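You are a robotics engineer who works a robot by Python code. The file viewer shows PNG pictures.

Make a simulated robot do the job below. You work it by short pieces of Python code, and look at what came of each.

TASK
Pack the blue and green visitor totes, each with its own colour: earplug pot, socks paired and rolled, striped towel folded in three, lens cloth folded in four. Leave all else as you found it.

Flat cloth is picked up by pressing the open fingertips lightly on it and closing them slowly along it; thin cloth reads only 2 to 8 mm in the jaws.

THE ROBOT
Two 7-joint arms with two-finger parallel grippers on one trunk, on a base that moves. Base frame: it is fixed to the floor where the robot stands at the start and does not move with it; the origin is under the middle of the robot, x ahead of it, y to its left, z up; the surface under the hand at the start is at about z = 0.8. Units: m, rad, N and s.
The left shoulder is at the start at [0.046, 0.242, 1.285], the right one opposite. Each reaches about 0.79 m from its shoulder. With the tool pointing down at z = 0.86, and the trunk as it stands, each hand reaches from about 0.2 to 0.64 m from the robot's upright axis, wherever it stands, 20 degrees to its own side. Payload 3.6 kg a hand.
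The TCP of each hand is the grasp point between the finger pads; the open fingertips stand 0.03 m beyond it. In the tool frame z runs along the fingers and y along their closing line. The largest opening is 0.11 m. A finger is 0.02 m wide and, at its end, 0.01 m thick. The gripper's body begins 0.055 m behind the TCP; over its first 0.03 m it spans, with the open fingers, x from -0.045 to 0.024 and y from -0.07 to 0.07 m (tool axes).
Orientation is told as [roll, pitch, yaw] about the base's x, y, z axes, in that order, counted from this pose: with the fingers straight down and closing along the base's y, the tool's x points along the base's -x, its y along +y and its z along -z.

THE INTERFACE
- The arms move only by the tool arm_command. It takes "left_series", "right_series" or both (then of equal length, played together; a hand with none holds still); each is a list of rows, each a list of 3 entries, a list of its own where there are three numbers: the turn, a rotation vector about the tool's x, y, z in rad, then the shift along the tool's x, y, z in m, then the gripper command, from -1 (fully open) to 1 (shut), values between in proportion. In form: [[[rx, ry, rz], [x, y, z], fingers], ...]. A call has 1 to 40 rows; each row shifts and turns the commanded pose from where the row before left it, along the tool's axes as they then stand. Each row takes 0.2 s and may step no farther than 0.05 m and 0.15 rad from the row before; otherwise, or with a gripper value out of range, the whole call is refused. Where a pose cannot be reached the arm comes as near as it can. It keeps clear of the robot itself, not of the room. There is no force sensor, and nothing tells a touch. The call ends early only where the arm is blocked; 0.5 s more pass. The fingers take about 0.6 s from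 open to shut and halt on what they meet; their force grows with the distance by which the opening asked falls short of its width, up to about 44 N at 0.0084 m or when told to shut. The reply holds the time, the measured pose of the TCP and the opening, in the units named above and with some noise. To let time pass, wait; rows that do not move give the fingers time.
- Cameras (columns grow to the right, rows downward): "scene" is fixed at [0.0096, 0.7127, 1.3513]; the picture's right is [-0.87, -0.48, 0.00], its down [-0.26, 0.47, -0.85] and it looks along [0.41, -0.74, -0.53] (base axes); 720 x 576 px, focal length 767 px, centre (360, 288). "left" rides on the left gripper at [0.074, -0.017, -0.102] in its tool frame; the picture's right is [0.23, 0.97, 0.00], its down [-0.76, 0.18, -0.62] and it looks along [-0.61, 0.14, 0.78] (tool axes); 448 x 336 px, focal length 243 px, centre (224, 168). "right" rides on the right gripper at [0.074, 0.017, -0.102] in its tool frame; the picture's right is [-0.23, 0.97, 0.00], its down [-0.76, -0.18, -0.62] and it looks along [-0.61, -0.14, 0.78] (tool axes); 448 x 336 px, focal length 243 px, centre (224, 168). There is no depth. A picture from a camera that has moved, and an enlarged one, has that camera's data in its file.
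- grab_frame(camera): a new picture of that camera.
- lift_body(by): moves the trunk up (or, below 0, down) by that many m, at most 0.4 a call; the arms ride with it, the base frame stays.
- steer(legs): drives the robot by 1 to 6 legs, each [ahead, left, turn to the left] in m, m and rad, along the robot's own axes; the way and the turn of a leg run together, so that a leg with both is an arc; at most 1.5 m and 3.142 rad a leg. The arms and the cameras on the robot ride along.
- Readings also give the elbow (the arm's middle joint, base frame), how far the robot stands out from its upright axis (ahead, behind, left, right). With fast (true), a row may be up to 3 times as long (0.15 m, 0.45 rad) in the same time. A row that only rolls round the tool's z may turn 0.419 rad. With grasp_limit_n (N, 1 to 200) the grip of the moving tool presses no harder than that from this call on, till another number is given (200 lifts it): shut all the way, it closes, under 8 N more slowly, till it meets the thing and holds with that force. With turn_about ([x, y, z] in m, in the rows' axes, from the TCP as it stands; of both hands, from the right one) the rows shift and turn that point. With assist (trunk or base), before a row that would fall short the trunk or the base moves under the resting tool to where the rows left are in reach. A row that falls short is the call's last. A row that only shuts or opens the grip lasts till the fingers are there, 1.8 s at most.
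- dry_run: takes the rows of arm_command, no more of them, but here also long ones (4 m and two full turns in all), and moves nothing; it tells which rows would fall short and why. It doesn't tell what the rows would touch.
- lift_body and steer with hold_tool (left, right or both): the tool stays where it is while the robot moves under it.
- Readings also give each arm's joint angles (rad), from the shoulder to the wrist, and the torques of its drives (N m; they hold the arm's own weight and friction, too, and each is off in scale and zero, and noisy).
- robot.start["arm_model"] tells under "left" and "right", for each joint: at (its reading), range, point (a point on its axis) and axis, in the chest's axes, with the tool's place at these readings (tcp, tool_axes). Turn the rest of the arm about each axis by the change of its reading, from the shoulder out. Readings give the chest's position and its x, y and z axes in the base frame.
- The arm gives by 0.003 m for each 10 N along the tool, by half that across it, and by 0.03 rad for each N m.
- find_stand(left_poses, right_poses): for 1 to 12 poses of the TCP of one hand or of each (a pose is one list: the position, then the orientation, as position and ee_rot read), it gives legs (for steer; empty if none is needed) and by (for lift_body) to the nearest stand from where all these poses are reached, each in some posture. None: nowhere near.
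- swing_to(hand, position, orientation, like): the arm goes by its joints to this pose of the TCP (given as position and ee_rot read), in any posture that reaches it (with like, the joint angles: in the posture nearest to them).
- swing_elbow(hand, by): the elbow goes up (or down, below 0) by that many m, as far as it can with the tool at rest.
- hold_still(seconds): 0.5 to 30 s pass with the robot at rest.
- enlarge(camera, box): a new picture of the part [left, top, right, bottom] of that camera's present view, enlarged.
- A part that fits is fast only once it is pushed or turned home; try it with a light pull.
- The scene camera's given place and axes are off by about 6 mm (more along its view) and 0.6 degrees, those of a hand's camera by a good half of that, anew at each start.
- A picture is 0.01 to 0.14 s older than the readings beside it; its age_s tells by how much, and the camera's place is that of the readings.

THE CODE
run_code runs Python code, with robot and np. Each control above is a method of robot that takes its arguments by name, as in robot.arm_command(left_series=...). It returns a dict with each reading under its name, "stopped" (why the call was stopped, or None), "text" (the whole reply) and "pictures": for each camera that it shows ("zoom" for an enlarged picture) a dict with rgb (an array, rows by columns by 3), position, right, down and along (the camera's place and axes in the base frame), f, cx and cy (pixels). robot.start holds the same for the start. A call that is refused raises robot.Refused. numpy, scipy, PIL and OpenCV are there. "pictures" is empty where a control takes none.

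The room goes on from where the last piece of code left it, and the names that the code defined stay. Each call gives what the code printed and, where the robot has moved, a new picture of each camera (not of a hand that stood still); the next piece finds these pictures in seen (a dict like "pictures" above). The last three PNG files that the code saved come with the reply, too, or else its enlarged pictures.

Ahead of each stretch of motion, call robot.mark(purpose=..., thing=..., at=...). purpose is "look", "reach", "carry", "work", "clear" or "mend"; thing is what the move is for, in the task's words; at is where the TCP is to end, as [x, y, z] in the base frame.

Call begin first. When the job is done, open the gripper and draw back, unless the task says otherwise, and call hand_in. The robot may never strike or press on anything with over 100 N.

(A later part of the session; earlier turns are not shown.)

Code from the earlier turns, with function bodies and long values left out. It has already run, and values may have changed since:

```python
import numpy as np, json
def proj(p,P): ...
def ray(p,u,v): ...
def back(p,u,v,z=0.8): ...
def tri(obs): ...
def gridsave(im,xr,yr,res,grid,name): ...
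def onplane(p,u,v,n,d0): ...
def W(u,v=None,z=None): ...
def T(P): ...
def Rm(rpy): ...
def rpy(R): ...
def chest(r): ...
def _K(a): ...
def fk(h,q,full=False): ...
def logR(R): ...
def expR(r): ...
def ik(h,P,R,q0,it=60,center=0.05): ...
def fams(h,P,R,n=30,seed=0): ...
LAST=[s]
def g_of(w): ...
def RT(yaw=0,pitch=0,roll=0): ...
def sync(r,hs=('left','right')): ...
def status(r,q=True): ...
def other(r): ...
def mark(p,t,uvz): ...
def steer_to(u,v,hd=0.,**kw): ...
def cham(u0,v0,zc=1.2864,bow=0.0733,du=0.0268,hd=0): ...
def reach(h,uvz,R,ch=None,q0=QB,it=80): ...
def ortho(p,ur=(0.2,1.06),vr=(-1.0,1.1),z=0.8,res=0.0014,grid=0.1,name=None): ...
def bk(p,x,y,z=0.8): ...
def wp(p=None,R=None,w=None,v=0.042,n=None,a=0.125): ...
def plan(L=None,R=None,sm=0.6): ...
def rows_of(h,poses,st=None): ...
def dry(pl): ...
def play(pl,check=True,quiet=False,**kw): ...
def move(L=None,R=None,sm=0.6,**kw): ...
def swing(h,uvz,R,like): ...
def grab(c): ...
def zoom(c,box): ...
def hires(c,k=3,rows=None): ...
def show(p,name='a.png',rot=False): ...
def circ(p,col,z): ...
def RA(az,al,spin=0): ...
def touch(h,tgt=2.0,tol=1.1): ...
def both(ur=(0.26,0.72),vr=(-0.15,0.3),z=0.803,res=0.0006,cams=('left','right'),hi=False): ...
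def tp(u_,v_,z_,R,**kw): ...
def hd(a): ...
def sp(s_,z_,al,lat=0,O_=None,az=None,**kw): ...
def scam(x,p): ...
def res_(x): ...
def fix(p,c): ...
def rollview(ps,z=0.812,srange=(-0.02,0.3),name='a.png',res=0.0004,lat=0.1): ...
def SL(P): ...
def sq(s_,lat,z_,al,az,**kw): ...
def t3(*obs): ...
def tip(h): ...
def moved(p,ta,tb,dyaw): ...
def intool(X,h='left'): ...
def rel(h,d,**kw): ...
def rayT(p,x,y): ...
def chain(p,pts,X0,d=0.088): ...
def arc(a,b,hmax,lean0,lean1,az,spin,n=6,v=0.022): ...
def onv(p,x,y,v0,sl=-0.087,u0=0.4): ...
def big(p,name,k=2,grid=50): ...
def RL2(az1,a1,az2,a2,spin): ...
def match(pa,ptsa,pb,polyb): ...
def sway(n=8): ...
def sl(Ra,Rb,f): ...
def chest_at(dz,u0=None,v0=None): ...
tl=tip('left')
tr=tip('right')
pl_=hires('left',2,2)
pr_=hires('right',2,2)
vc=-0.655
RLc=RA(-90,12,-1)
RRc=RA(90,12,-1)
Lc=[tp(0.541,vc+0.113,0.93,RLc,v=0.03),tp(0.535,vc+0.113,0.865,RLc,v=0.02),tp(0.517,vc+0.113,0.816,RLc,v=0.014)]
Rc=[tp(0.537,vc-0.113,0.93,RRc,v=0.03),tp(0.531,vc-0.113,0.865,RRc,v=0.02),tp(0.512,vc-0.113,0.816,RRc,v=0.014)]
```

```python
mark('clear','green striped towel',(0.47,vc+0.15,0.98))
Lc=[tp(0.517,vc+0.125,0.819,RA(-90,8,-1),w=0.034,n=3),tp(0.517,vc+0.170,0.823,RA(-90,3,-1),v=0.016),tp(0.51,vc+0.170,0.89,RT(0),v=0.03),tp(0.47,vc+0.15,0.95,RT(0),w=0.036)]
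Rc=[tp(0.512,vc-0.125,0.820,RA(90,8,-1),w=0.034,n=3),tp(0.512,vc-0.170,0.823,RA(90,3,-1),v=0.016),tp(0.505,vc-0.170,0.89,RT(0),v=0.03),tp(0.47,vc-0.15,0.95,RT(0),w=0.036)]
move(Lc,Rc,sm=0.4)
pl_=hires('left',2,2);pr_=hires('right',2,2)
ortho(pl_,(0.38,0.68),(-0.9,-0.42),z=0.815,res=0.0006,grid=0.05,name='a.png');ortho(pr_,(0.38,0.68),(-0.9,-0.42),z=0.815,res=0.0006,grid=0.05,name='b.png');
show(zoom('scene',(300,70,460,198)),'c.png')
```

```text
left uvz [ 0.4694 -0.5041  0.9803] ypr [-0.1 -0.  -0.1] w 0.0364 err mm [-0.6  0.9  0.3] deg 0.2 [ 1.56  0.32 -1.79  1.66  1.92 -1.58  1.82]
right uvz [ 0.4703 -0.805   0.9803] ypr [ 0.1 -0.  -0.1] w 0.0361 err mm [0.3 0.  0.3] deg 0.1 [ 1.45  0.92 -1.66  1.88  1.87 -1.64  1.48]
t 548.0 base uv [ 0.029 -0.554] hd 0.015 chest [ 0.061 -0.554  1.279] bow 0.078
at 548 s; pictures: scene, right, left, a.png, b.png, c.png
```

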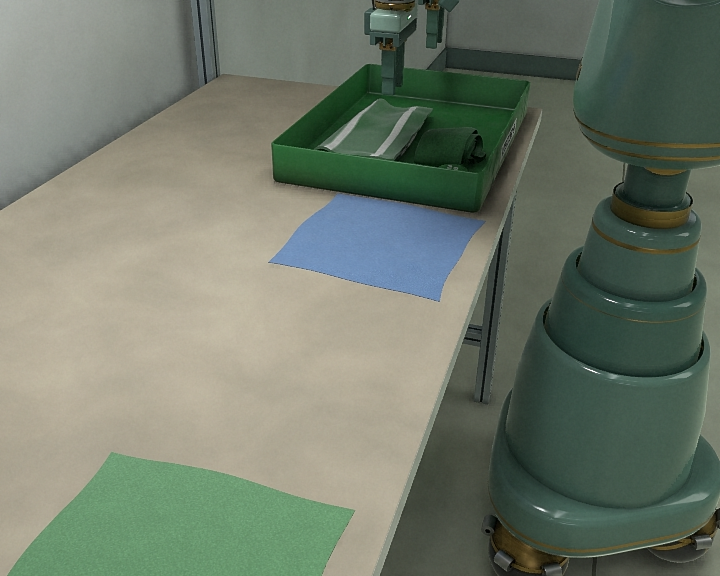

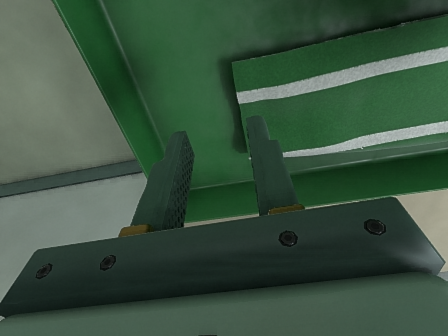

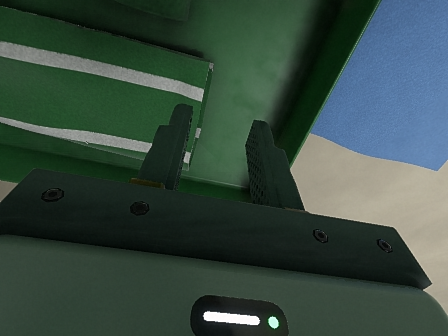

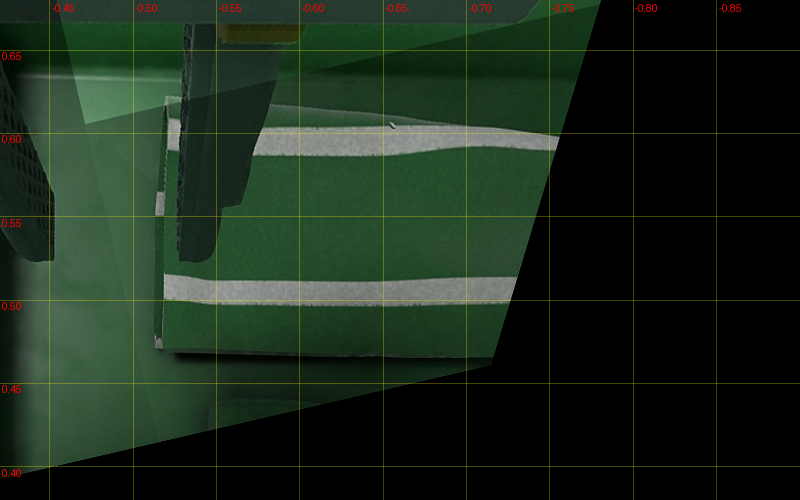

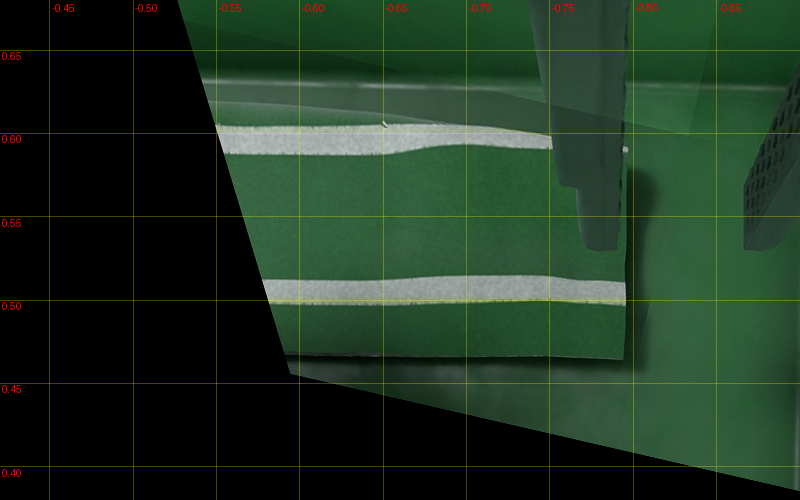

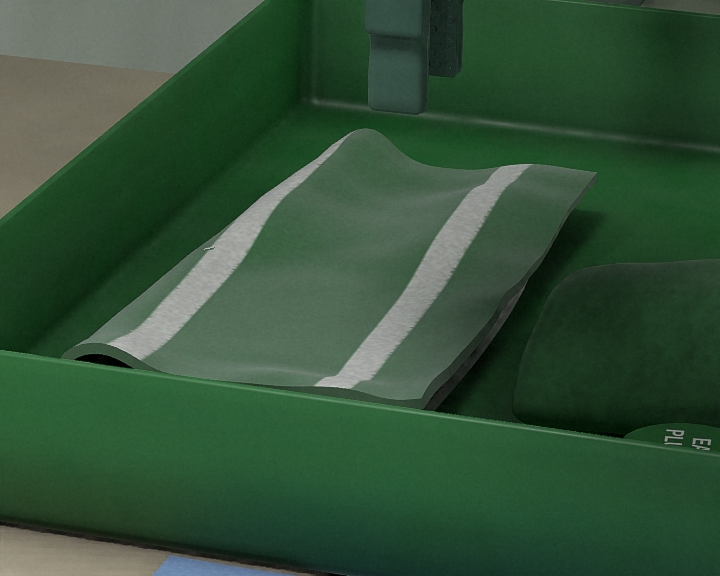

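```python
zs=zoom('scene',(300,70,460,198));zr=zoom('right',(200,40,380,175));big(zr,'a.png')
zs2=zoom('scene',(360,85,450,157));big(zs2,'b.png',k=1,grid=100)
```

```text
at 548 s; pictures: a.png, b.png
```

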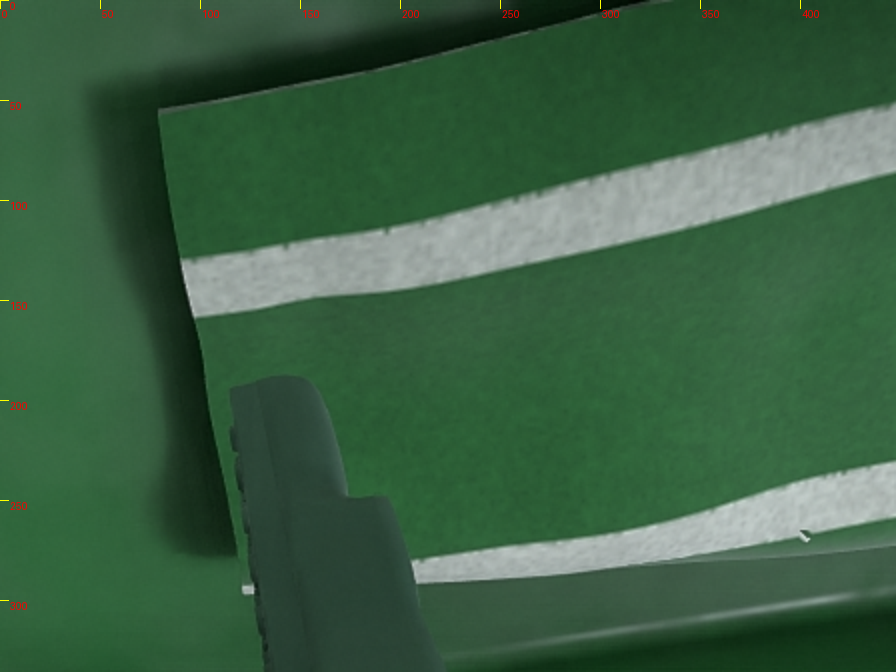

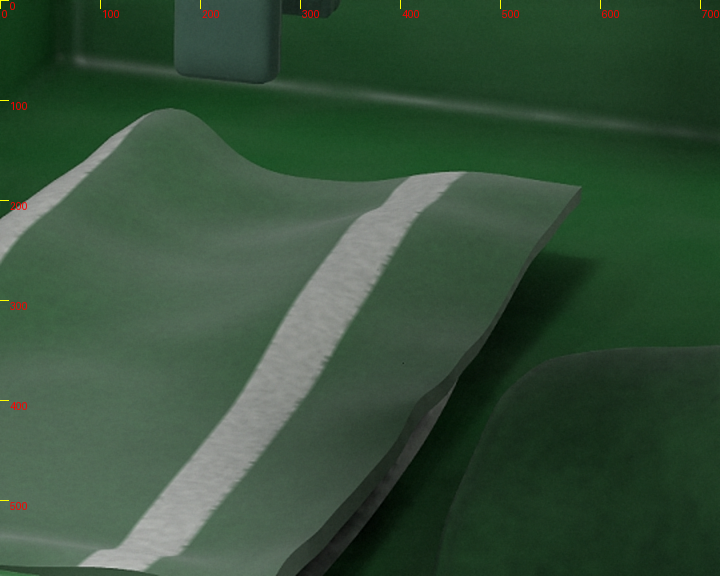

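```python
print('near corner',t3((zs2,581,187),(zr,79,55)))
print('stripe near',t3((zs2,466,172),(zr,90,130)),t3((zs2,412,176),(zr,97,159)))
print('far stripe',t3((zs2,148,114),(zr,121,293)))
```

```text
near corner (array([ 0.4624, -0.7934,  0.8196]), [[-2.5, -1.0], [-0.5, -1.6]])
stripe near (array([ 0.4934, -0.7951,  0.82  ]), [[-4.4, -2.1], [-0.7, -2.8]]) (array([ 0.5078, -0.7947,  0.8178]), [[-5.8, -3.1], [-0.9, -3.6]])
far stripe (array([ 0.5785, -0.7959,  0.8266]), [[-4.7, -4.0], [-0.6, -2.9]])
at 548 s; pictures: none, as the robot has not moved
```

```python
ps=hires('scene',3)
ortho(ps,(0.25,0.62),(-0.48,-0.08),z=0.801,res=0.0005,grid=0.05,name='a.png');ortho(ps,(0.25,0.62),(0.18,0.56),z=0.801,res=0.0005,grid=0.05,name='b.png')
ortho(hires('left',2,2),(0.35,0.68),(-0.5,-0.2),z=0.801,res=0.0005,grid=0.05,name='c.png');
```

```text
at 548 s; pictures: a.png, b.png, c.png
```

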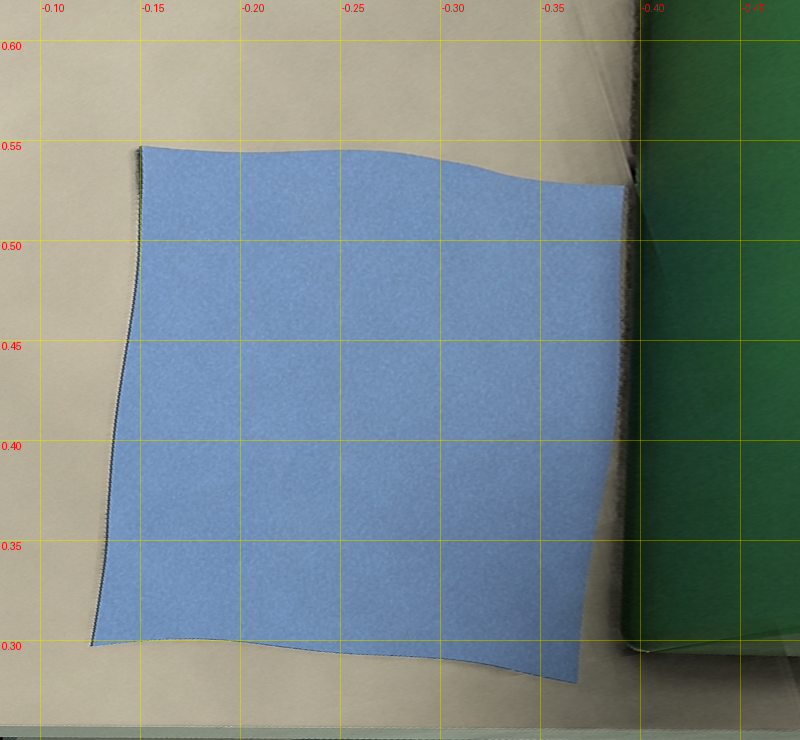

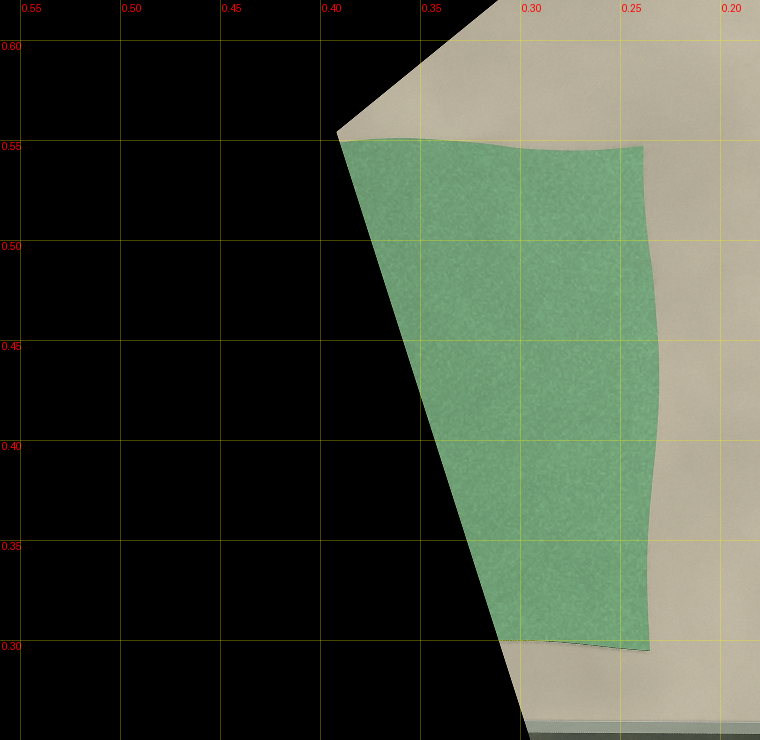

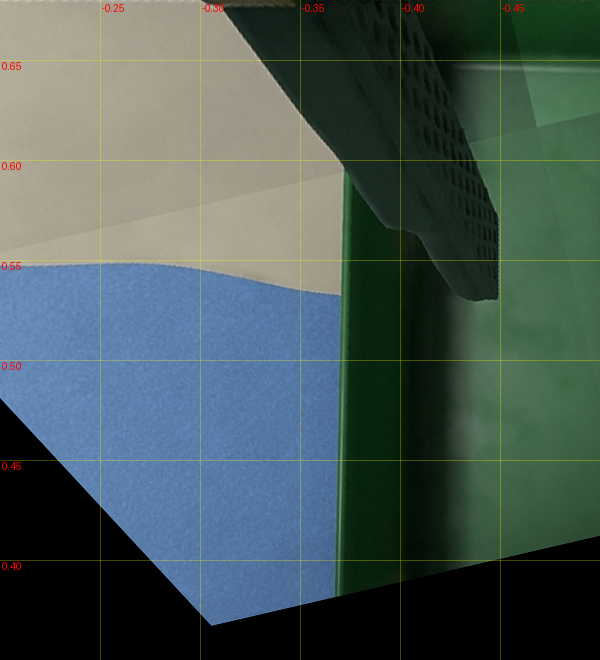

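```python
def test(Lw,Rw,u0,v0):
    "dry run as if the base stood at u0,v0"
    b=LAST[0]['robot x, y, heading'];uv=T([b[0],b[1],0]);d=np.array([uv[0]-u0,uv[1]-v0,0])
    sh=lambda X:[None if a is None else dict(a,p=None if a['p'] is None else a['p']+d,v=0.2,a=0.5,n=None) for a in X]
    return dry(plan(sh(Lw),sh(Rw),sm=0))
AZ1=-95.
Lw=[tp(0.53,-0.16,0.90,RA(AZ1,3,-5)),tp(0.53,-0.16,0.80,RA(AZ1,3,-5)),tp(0.533,-0.12,0.83,RA(AZ1,0,-5)),tp(0.525,-0.22,0.89,RA(AZ1,12,-5)),tp(0.515,-0.33,0.81,RA(AZ1,25,-5))]
Rw=[tp(0.313,-0.14,0.90,RA(AZ1,3,-5)),tp(0.313,-0.14,0.80,RA(AZ1,3,-5)),tp(0.316,-0.10,0.83,RA(AZ1,0,-5)),tp(0.308,-0.20,0.89,RA(AZ1,12,-5)),tp(0.298,-0.31,0.81,RA(AZ1,25,-5))]
for u0,v0 in[(0.02,-0.32),(0.0,-0.30),(0.02,-0.26),(0.035,-0.36)]:
    print(u0,v0,test(Lw,Rw,u0,v0))
```

```text
0.02 -0.32 every row is in reach
0.0 -0.3 every row is in reach
0.02 -0.26 every row is in reach
0.035 -0.36 right hand would fall short: row 3, 4, 5 (row 3: joint 2 at its end (1 is at the shoulder); short by 0.035 m and 0.0 rad; another posture of the arm reaches the last pose; with assist the robot looks for a place from which the rows are in reach)
at 548 s; pictures: scene
```

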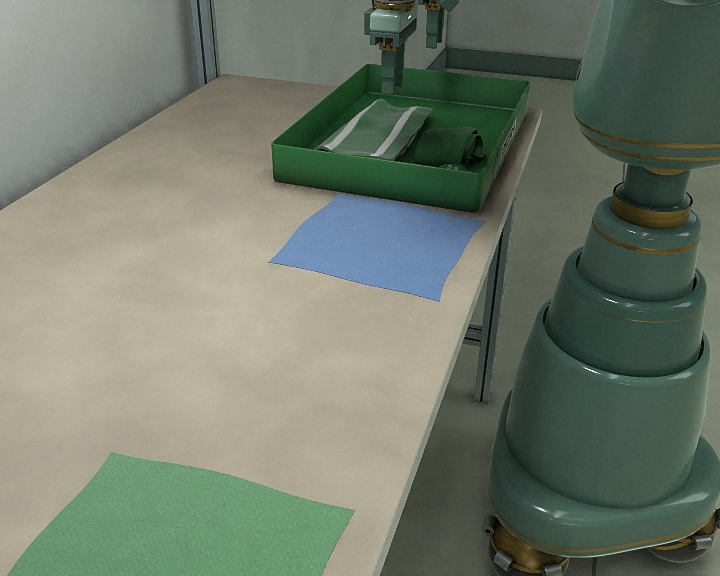

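```python
def R2(lean,splay,h,az=-5.):
    "closing along az; lean>0 fingers forward; splay: fingers point inward"
    s=1 if h=='left' else -1
    return RL2(az,lean,az-90*s,splay,az-90*s)
for (ua,la,ub,lb) in[(0.305,4,0.52,-25),(0.525,-4,0.315,18)]:
    Lw2=[tp(ua,-0.225,0.88,R2(la,15,'left')),tp(ua,-0.225,0.80,R2(la,15,'left')),tp(0.42,-0.235,0.89,R2((la+lb)/2,15,'left')),tp(ub,-0.245,0.81,R2(lb,15,'left'))]
    Rw2=[tp(ua,-0.32,0.88,R2(la,15,'right')),tp(ua,-0.32,0.80,R2(la,15,'right')),tp(0.42,-0.33,0.89,R2((la+lb)/2,15,'right')),tp(ub,-0.34,0.81,R2(lb,15,'right'))]
    for u0,v0 in[(0.02,-0.26),(0.03,-0.27)]:
        print(ua,u0,v0,test(Lw2,Rw2,u0,v0))
```

```text
0.305 0.02 -0.26 left hand would fall short: row 6 (row 6: the arm is stretched; short by 0.026 m and 0.052 rad; the last pose is in reach with the trunk moved by -0.15 m; with assist the robot looks for a place from which the rows are in reach)
right hand would fall short: row 6 (row 6: the arm is stretched; short by 0.005 m and 0.017 rad; the last pose is in reach with the trunk moved by -0.1 m; with assist the robot looks for a place from which the rows are in reach)
0.305 0.03 -0.27 left hand would fall short: row 6 (row 6: the arm is stretched; short by 0.018 m and 0.035 rad; the last pose is in reach with the trunk moved by -0.15 m; with assist the robot looks for a place from which the rows are in reach)
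0.525 0.02 -0.26 every row is in reach
0.525 0.03 -0.27 every row is in reach
at 548 s; pictures: scene
```

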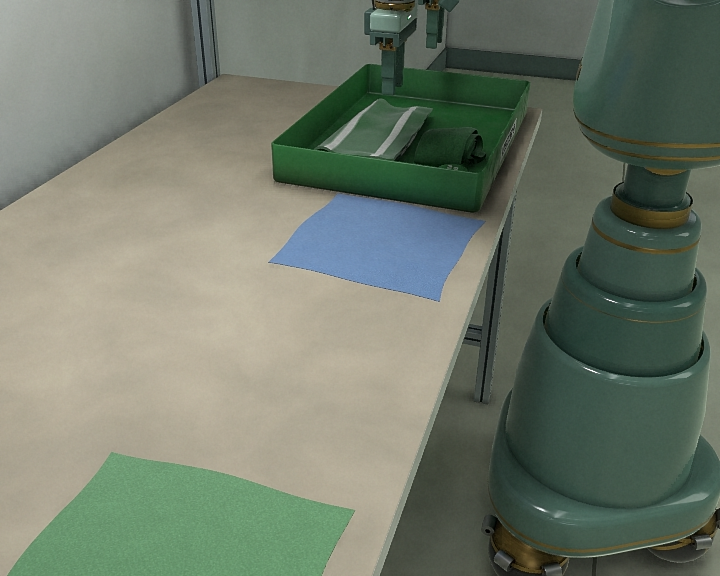

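```python
mark('reach','blue lens cloth',(0.531,-0.163,0.855))
steer_to(0.02,-0.26)
RP=RA(-95,2,-5)
gl=np.array([0.531,-0.163,0]);gr=np.array([0.3125,-0.141,0])
Lg=[tp(0.52,-0.175,0.90,RP,w=0.032),tp(gl[0],gl[1],0.822,RP,v=0.025)]
Rg=[tp(0.35,-0.26,0.925,RP,w=0.032),tp(gr[0],gr[1],0.822,RP,v=0.03)]
print(dry(plan(Lg+[tp(gl[0],gl[1],0.80,RP)],Rg+[tp(gr[0],gr[1],0.80,RP)])))
move(Lg,Rg)
ortho(hires('left',2,2),(0.46,0.62),(-0.24,-0.08),z=0.801,res=0.0003,grid=0.02,name='a.png')
ortho(hires('right',2,2),(0.26,0.42),(-0.22,-0.06),z=0.801,res=0.0003,grid=0.02,name='b.png');
```

```text
left uvz [ 0.4609 -0.2137  0.9805] ypr [-0.8 -0.  -0.1] w 0.0364 err mm [0. 0. 0.] deg 0.0 [ 1.56  0.32 -1.79  1.66  1.92 -1.58  1.82]
right uvz [ 0.4579 -0.5145  0.9807] ypr [-0.5 -0.  -0.2] w 0.0361 err mm [0. 0. 0.] deg 0.0 [ 1.45  0.92 -1.66  1.88  1.87 -1.64  1.48]
t 550.5 base uv [ 0.024 -0.258] hd -0.003 chest [ 0.051 -0.259  1.279] bow 0.078
every row is in reach
left uvz [ 0.5311 -0.1632  0.8515] ypr [-4.9 -0.1 -2.1] w 0.0325 err mm [ 0.  -1.2 -0.5] deg 0.2 [ 1.26  0.28 -1.73  1.14  1.73 -1.36  1.23]
right uvz [ 0.313  -0.1401  0.8526] ypr [-4.8 -0.  -1.9] w 0.0322 err mm [ 0.4 -0.1  0.6] deg 0.2 [ 1.16 -0.22 -1.89  1.38  1.61 -1.59  2.28]
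t 553.6 base uv [ 0.024 -0.259] hd -0.004 chest [ 0.051 -0.26   1.28 ] bow 0.077
at 554 s; pictures: scene, right, left, a.png, b.png
```

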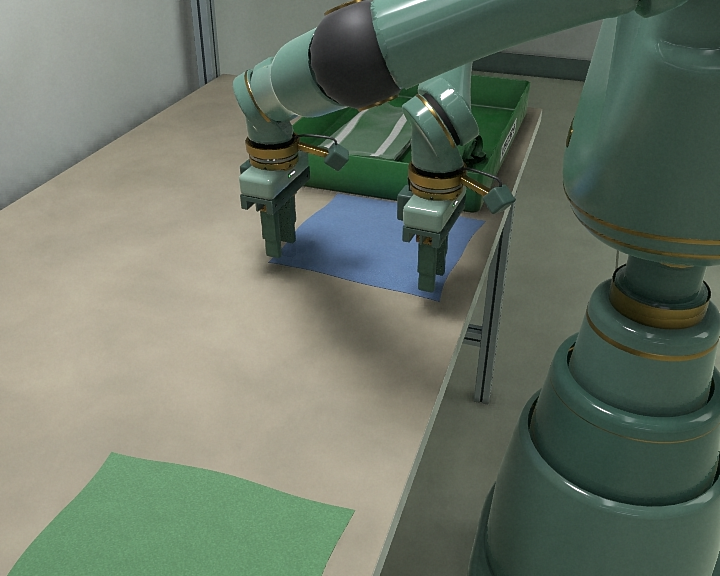

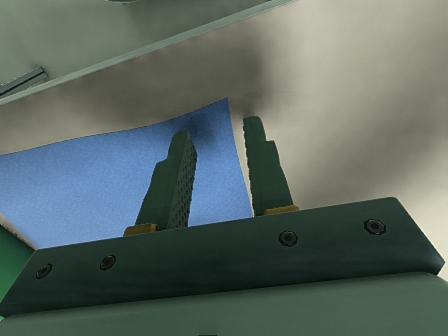

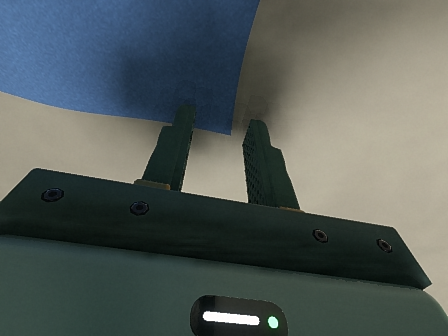

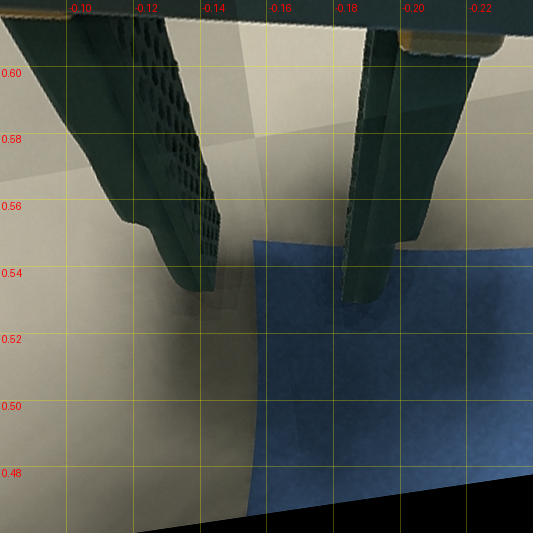

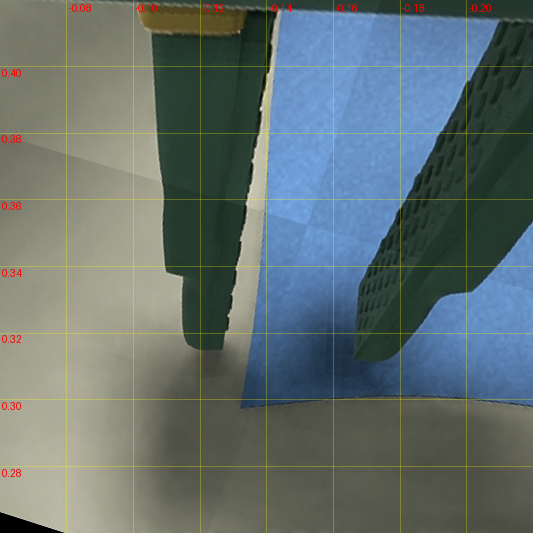

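```python
gl=np.array([0.531,-0.1695,0]);gr=np.array([0.315,-0.1485,0])
mark('reach','blue lens cloth',(0.531,-0.169,0.829))
move([tp(gl[0],gl[1],0.808,RP,v=0.012),tp(gl[0],gl[1],0.7992,RP,v=0.008)],[tp(gr[0],gr[1],0.808,RP,v=0.012),tp(gr[0],gr[1],0.7992,RP,v=0.008)],sm=0.3)
show(zoom('left',(160,60,300,170)),'a.png');show(zoom('right',(150,60,290,170)),'b.png')
```

```text
left uvz [ 0.5313 -0.1702  0.8308] ypr [-4.9 -0.  -2.1] w 0.0325 err mm [ 0.2 -1.8  1.6] deg 0.1 [ 1.22  0.23 -1.73  1.06  1.7  -1.33  1.19]
right uvz [ 0.3152 -0.1478  0.83  ] ypr [-4.8  0.1 -1.8] w 0.0322 err mm [ 0.1 -0.4  0.8] deg 0.3 [ 1.12 -0.2  -1.91  1.34  1.55 -1.54  2.24]
t 554.8 base uv [ 0.024 -0.259] hd -0.004 chest [ 0.051 -0.26   1.28 ] bow 0.077
at 555 s; pictures: scene, right, left, a.png, b.png
```

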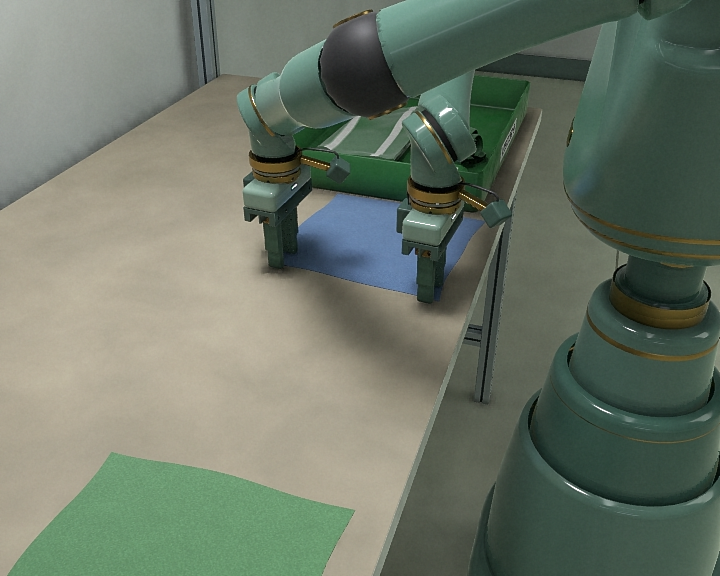

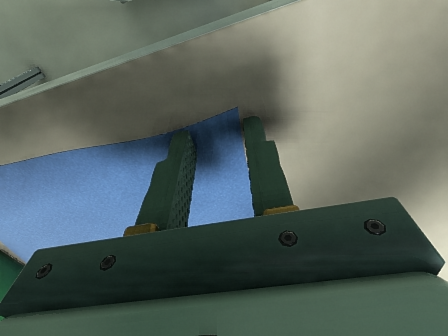

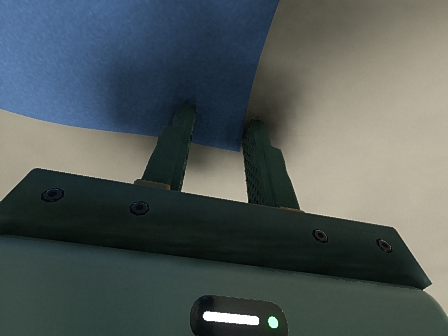

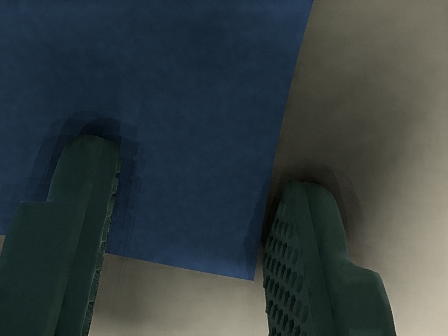

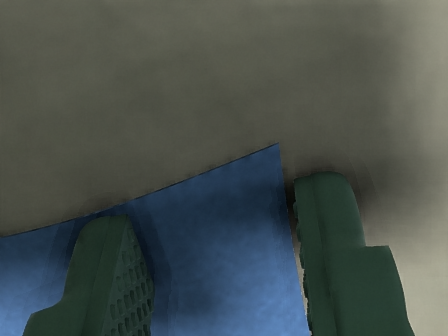

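```python
move([tp(gl[0],gl[1],0.7990,RP,n=1),tp(gl[0],gl[1],0.7990,RP,w=0,n=7)],[tp(gr[0],gr[1],0.7972,RP,n=1),tp(gr[0],gr[1],0.7972,RP,w=0,n=7)],sm=0,grasp_limit_n=30)
show(zoom('left',(160,60,300,170)),'a.png');show(zoom('right',(150,60,290,170)),'b.png')
```

```text
left uvz [ 0.5314 -0.1698  0.8301] ypr [-5.   0.1 -2. ] w 0.0 err mm [ 0.3 -1.4  1.1] deg 0.1 [ 1.21  0.23 -1.72  1.05  1.7  -1.33  1.19]
right uvz [ 0.3152 -0.1473  0.8302] ypr [-4.8 -0.  -2. ] w 0.0018 err mm [0.1 0.1 3. ] deg 0.2 [ 1.12 -0.2  -1.91  1.34  1.56 -1.55  2.23]
t 562.9 base uv [ 0.024 -0.259] hd -0.004 chest [ 0.051 -0.26   1.28 ] bow 0.076
at 563 s; pictures: scene, right, left, a.png, b.png
```

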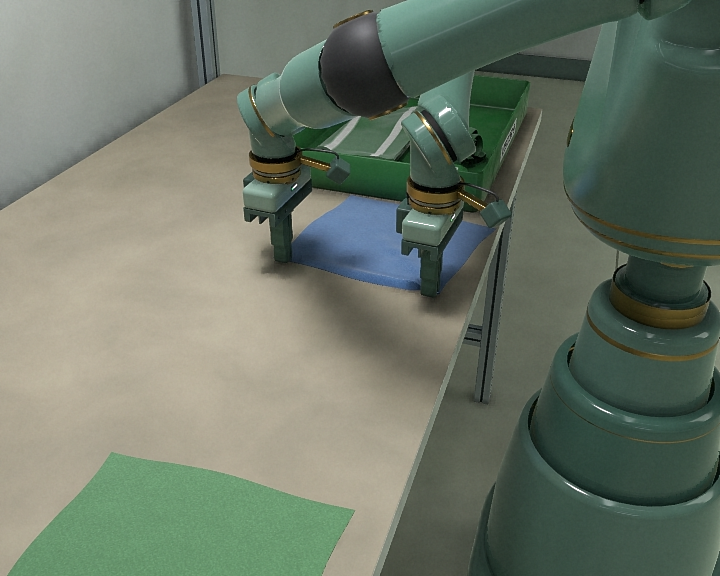

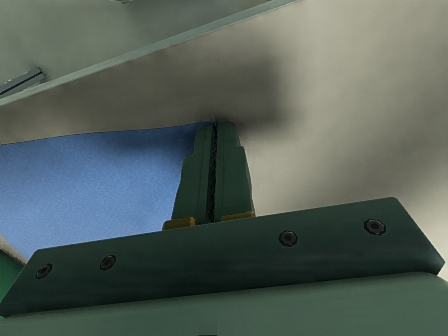

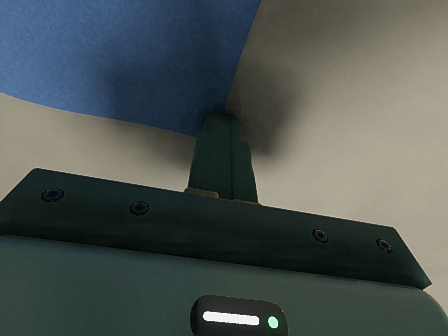

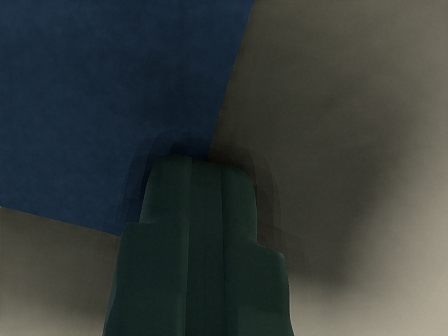

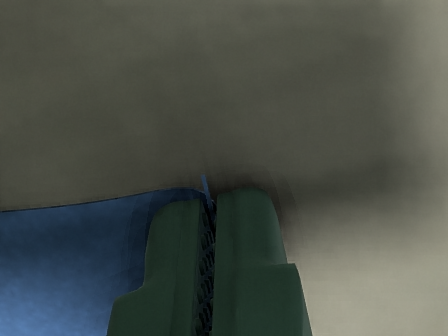

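```python
ortho(hires('left',2,2),(0.44,0.60),(-0.26,-0.10),z=0.801,res=0.0003,grid=0.02,name='a.png')
ortho(hires('scene',3),(0.22,0.62),(-0.48,-0.08),z=0.801,res=0.0005,grid=0.05,name='b.png');
```

```text
at 563 s; pictures: a.png, b.png
```

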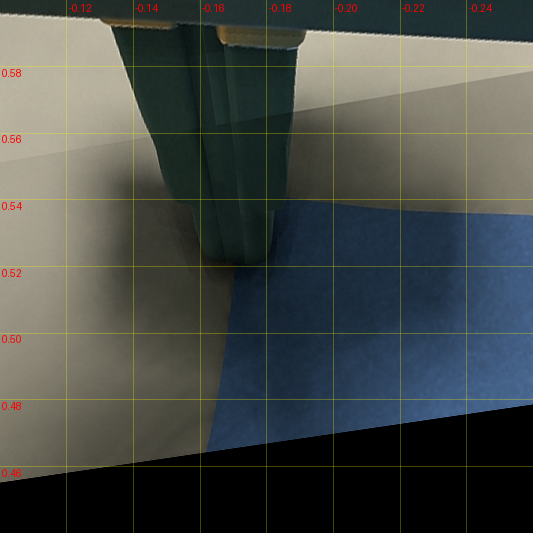

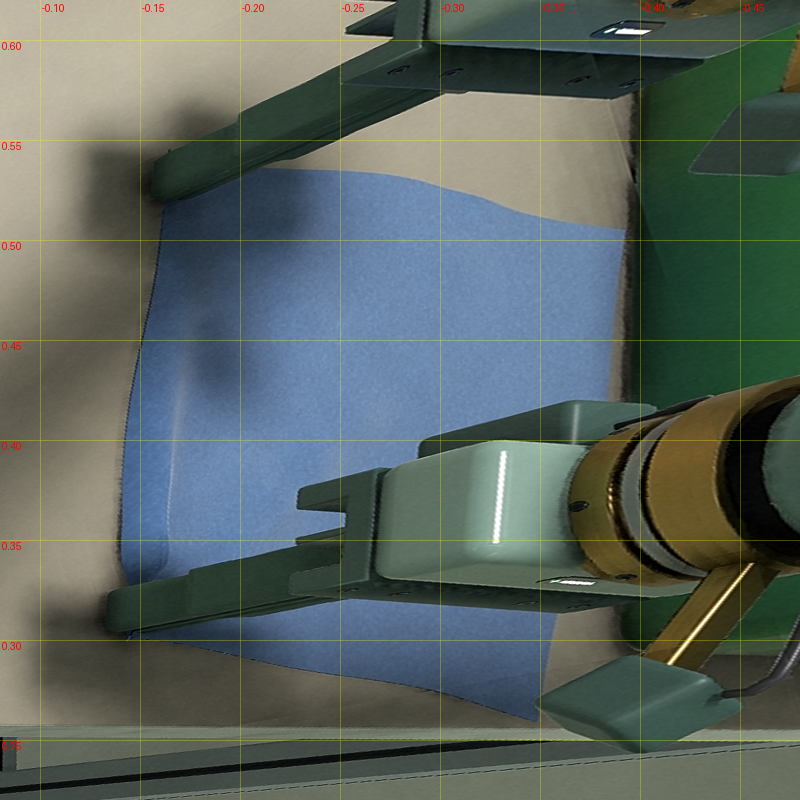

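```python
RP0=RT(-7)
gl=np.array([0.524,-0.184,0])
mark('mend','blue lens cloth',(0.524,-0.184,0.828))
move([tp(0.531,-0.170,0.810,RP,n=1),tp(gl[0],gl[1],0.810,RP0,w=0.034,n=3),tp(gl[0],gl[1],0.7978,RP0,v=0.008)],sm=0.2)
show(zoom('left',(160,60,300,170)),'a.png')
```

```text
left uvz [ 0.5243 -0.1858  0.8305] ypr [-6.9 -0.1  0.1] w 0.0341 err mm [ 0.3 -1.8  2.7] deg 0.2 [ 1.22  0.19 -1.74  1.05  1.69 -1.36  1.22]
right uvz [ 0.3151 -0.1473  0.8302] ypr [-4.8 -0.  -2. ] w 0.0018 err mm [0.  0.1 3. ] deg 0.2 [ 1.12 -0.2  -1.91  1.33  1.56 -1.55  2.23]
t 564.5 base uv [ 0.024 -0.259] hd -0.004 chest [ 0.05 -0.26  1.28] bow 0.076
at 564 s; pictures: scene, left, a.png
```

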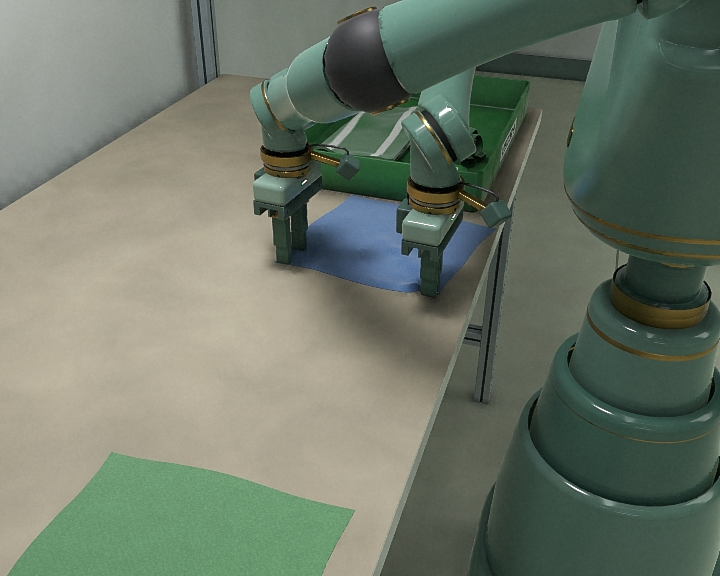

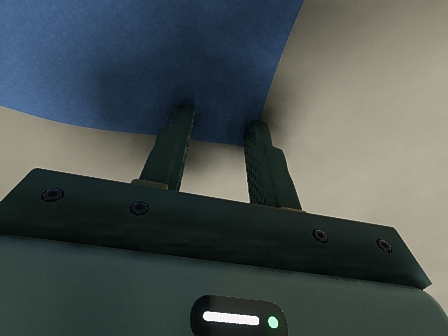

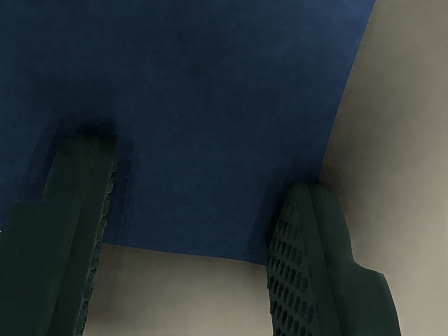

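```python
move([tp(gl[0],gl[1]+0.0005,0.7978,RP0,w=0,n=7)],sm=0,grasp_limit_n=30)
show(zoom('left',(160,60,300,170)),'a.png')
```

```text
left uvz [ 0.5239 -0.1855  0.8305] ypr [-7.2  0.4 -0.1] w 0.0018 err mm [-0.1 -2.   2.7] deg 0.5 [ 1.22  0.2  -1.74  1.07  1.68 -1.36  1.23]
right uvz [ 0.3152 -0.1473  0.8302] ypr [-4.8 -0.  -2. ] w 0.0018 err mm [0.1 0.1 3. ] deg 0.2 [ 1.12 -0.2  -1.91  1.34  1.56 -1.55  2.23]
t 567.4 base uv [ 0.024 -0.259] hd -0.004 chest [ 0.051 -0.26   1.28 ] bow 0.076
at 567 s; pictures: scene, left, a.png
```

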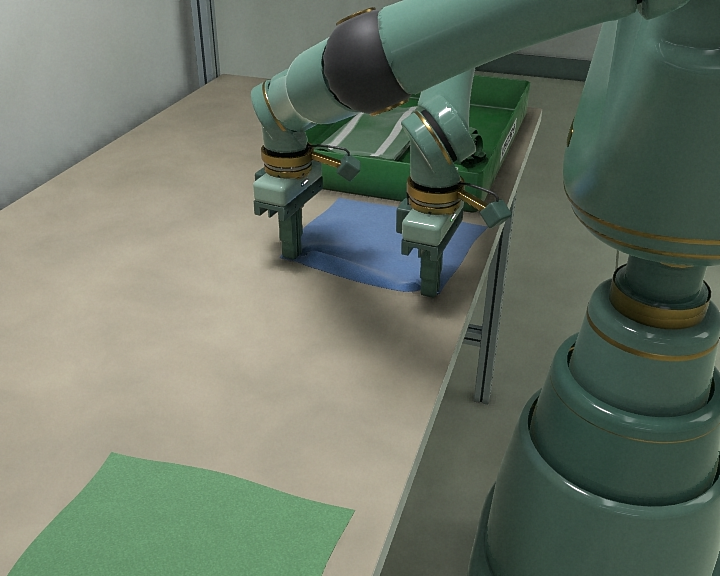

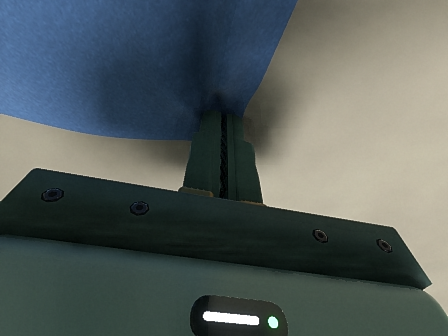

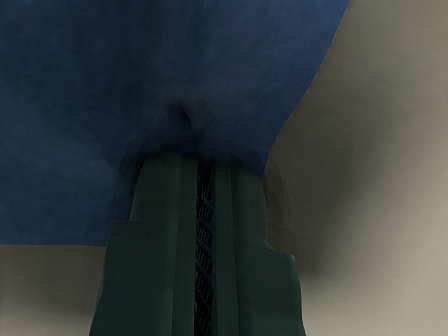

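```python
mark('work','blue lens cloth',(0.547,-0.113,0.88))
move([tp(0.530,-0.170,0.815,RT(-6),v=0.012),tp(0.547,-0.110,0.85,RT(-2),v=0.016)],[tp(0.320,-0.137,0.815,RT(-4),v=0.012),tp(0.336,-0.090,0.85,RT(-2),v=0.016)],sm=0.4)
ortho(hires('scene',3),(0.25,0.62),(-0.45,-0.05),z=0.801,res=0.0005,grid=0.05,name='a.png')
ortho(hires('left',2,2),(0.25,0.62),(-0.45,-0.05),z=0.801,res=0.0005,grid=0.05,name='b.png')
ortho(hires('right',2,2),(0.25,0.62),(-0.45,-0.05),z=0.801,res=0.0005,grid=0.05,name='c.png');
```

```text
left uvz [ 0.5472 -0.1107  0.8798] ypr [-2.1  0.1  0. ] w 0.0018 err mm [ 0.2 -0.7 -0.2] deg 0.2 [ 1.32  0.4  -1.73  1.21  1.78 -1.43  1.24]
right uvz [ 0.3366 -0.0888  0.8817] ypr [-2.1 -0.  -0.1] w 0.0018 err mm [0.6 1.2 1.7] deg 0.2 [ 1.18 -0.35 -1.8   1.17  1.67 -1.62  2.13]
t 570.2 base uv [ 0.024 -0.259] hd -0.004 chest [ 0.051 -0.26   1.28 ] bow 0.077
at 570 s; pictures: scene, right, left, a.png, b.png, c.png
```

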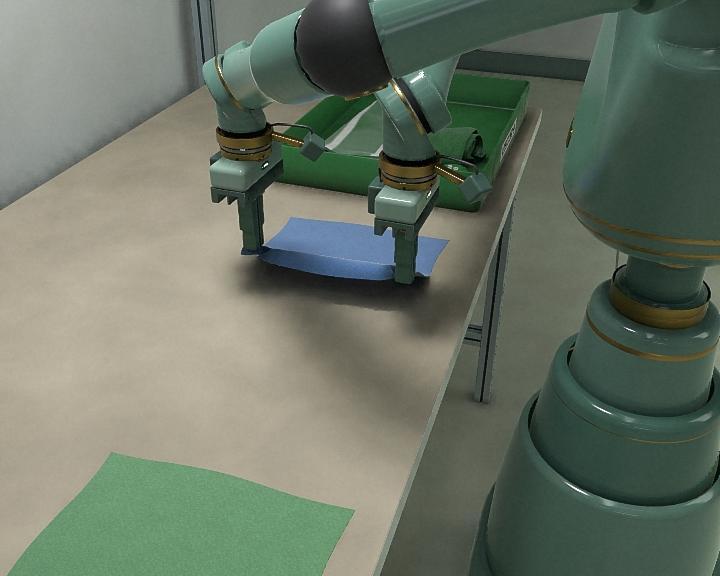

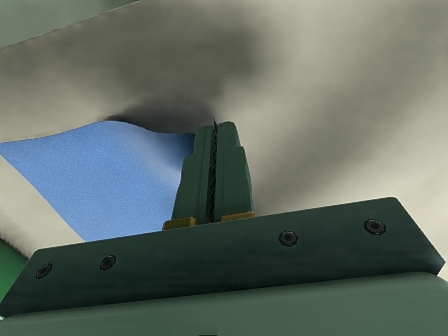

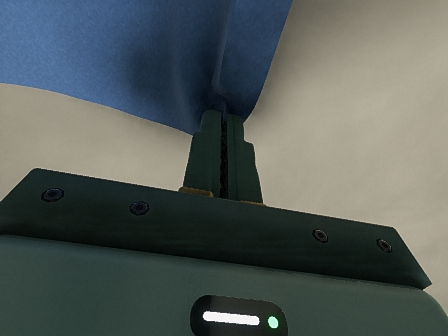

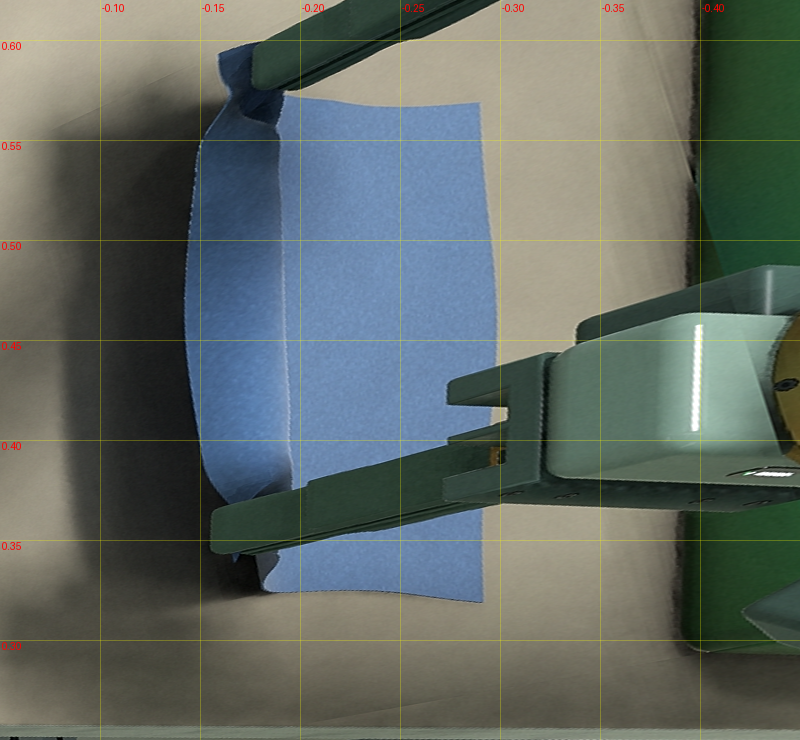

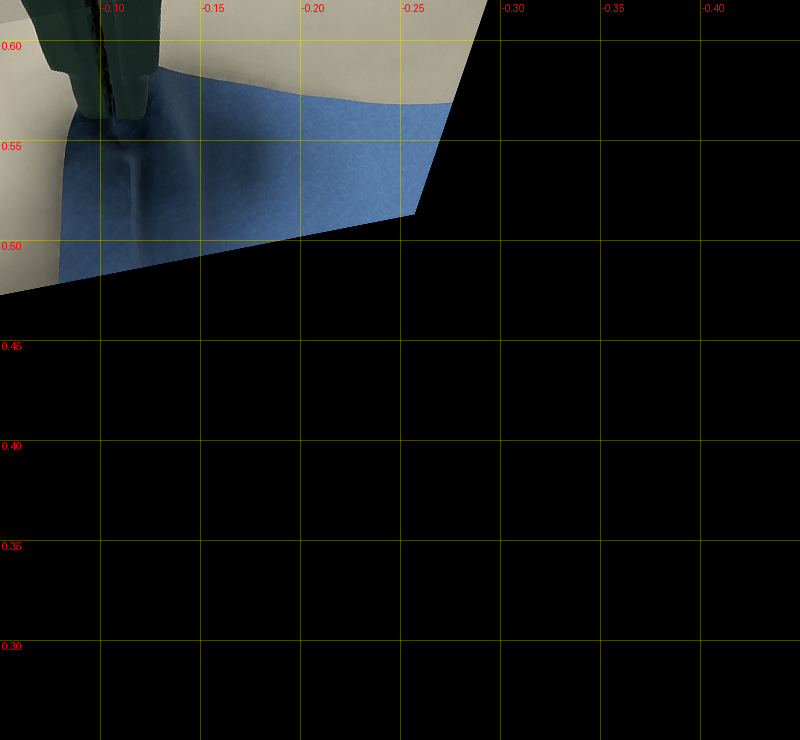

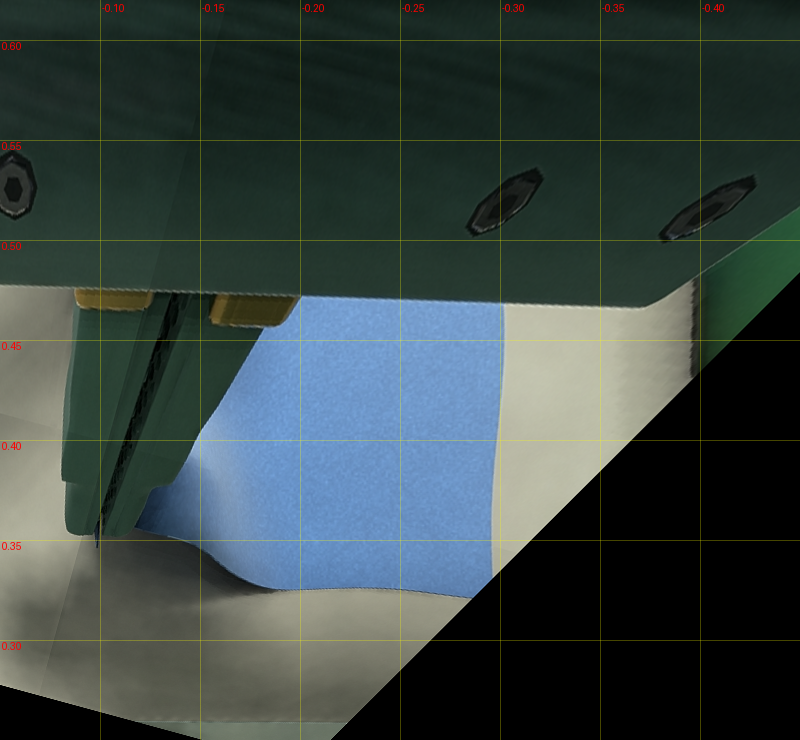

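```python
def fold1(lean,fl=0):
    Lf=[tp(0.548,-0.142,0.858,RL2(90,lean*0.3,0,fl*0.3,-1),v=0.018),tp(0.549,-0.190,0.858,RL2(90,lean*0.6,0,fl*0.6,0),v=0.018),tp(0.550,-0.234,0.836,RL2(90,lean*0.9,0,fl,0),v=0.018),tp(0.550,-0.253,0.812,RL2(90,lean,0,fl,0),v=0.012)]
    Rf=[tp(0.337,-0.130,0.866,RA(90,lean*0.3,-1),v=0.018),tp(0.337,-0.190,0.869,RA(90,lean*0.6,0),v=0.018),tp(0.338,-0.245,0.841,RA(90,lean*0.9,0),v=0.018),tp(0.338,-0.267,0.812,RA(90,lean,0),v=0.012)]
    return Lf,Rf
for lean,fl in[(30,0),(20,0),(30,12),(20,10)]:
    print(lean,fl,dry(plan(*fold1(lean,fl))))
```

```text
30 0 left hand would fall short: row 10, 11, 12, 13, 14 (row 10: joint 2 at its end (1 is at the shoulder); short by 0.007 m and 0.017 rad; the last pose is in reach with the trunk moved by -0.2 m; with assist the robot looks for a place from which the rows are in reach)
20 0 left hand would fall short: row 11, 12, 13, 14 (row 11: joint 2 at its end (1 is at the shoulder); short by 0.006 m and 0.017 rad; the last pose is in reach with the trunk moved by -0.15 m; with assist the robot looks for a place from which the rows are in reach)
30 12 left hand would fall short: row 13, 14, 15 (row 13: joint 2 at its end (1 is at the shoulder); short by 0.009 m and 0.017 rad; the last pose is in reach with the trunk moved by -0.15 m; with assist the robot looks for a place from which the rows are in reach)
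20 10 every row is in reach
at 570 s; pictures: scene
```

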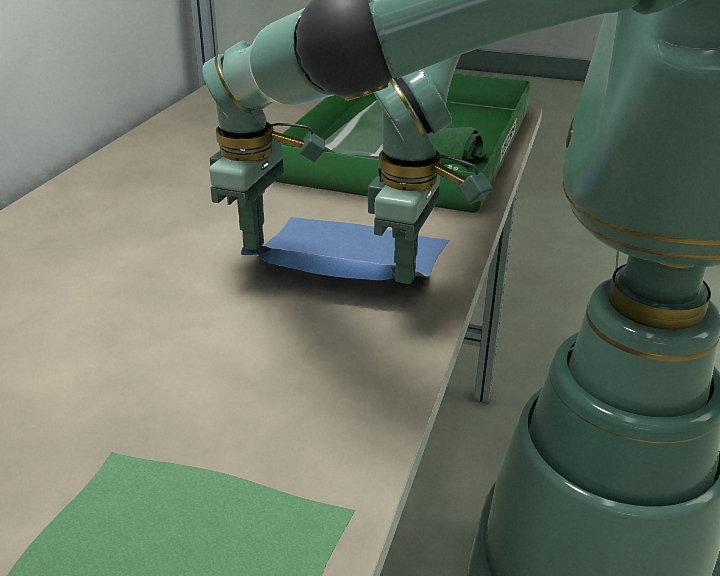

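```python
Lf,_=fold1(20,10)
Rf=[tp(0.337,-0.130,0.866,RL2(90,8,0,1,-1),v=0.018),tp(0.337,-0.190,0.869,RL2(90,16,0,3,0),v=0.018),tp(0.338,-0.245,0.841,RL2(90,24,0,5,0),v=0.018),tp(0.338,-0.267,0.812,RL2(90,26,0,5,0),v=0.012)]
mark('work','blue lens cloth',(0.545,-0.263,0.84))
move(Lf,Rf)
ortho(hires('scene',3),(0.25,0.62),(-0.45,-0.05),z=0.803,res=0.0005,grid=0.05,name='a.png')
ortho(hires('right',2,2),(0.25,0.62),(-0.45,-0.05),z=0.803,res=0.0005,grid=0.05,name='b.png')
show(zoom('scene',(260,170,470,338)),'c.png')
```

```text
left uvz [ 0.545  -0.2641  0.8392] ypr [-1.6  9.9 19.9] w 0.0018 err mm [ 0.1 -0.9 -0.5] deg 0.3 [ 1.18 -0.35 -1.89  0.42  1.59 -1.53  1.44]
right uvz [ 0.3353 -0.2804  0.8394] ypr [-1.   4.9 26.3] w 0.0018 err mm [-0.1 -0.3  0.5] deg 0.3 [ 1.    0.54 -1.78  1.92  1.   -0.99  1.86]
t 573.7 base uv [ 0.024 -0.259] hd -0.004 chest [ 0.052 -0.26   1.28 ] bow 0.077
at 574 s; pictures: scene, right, left, a.png, b.png, c.png
```

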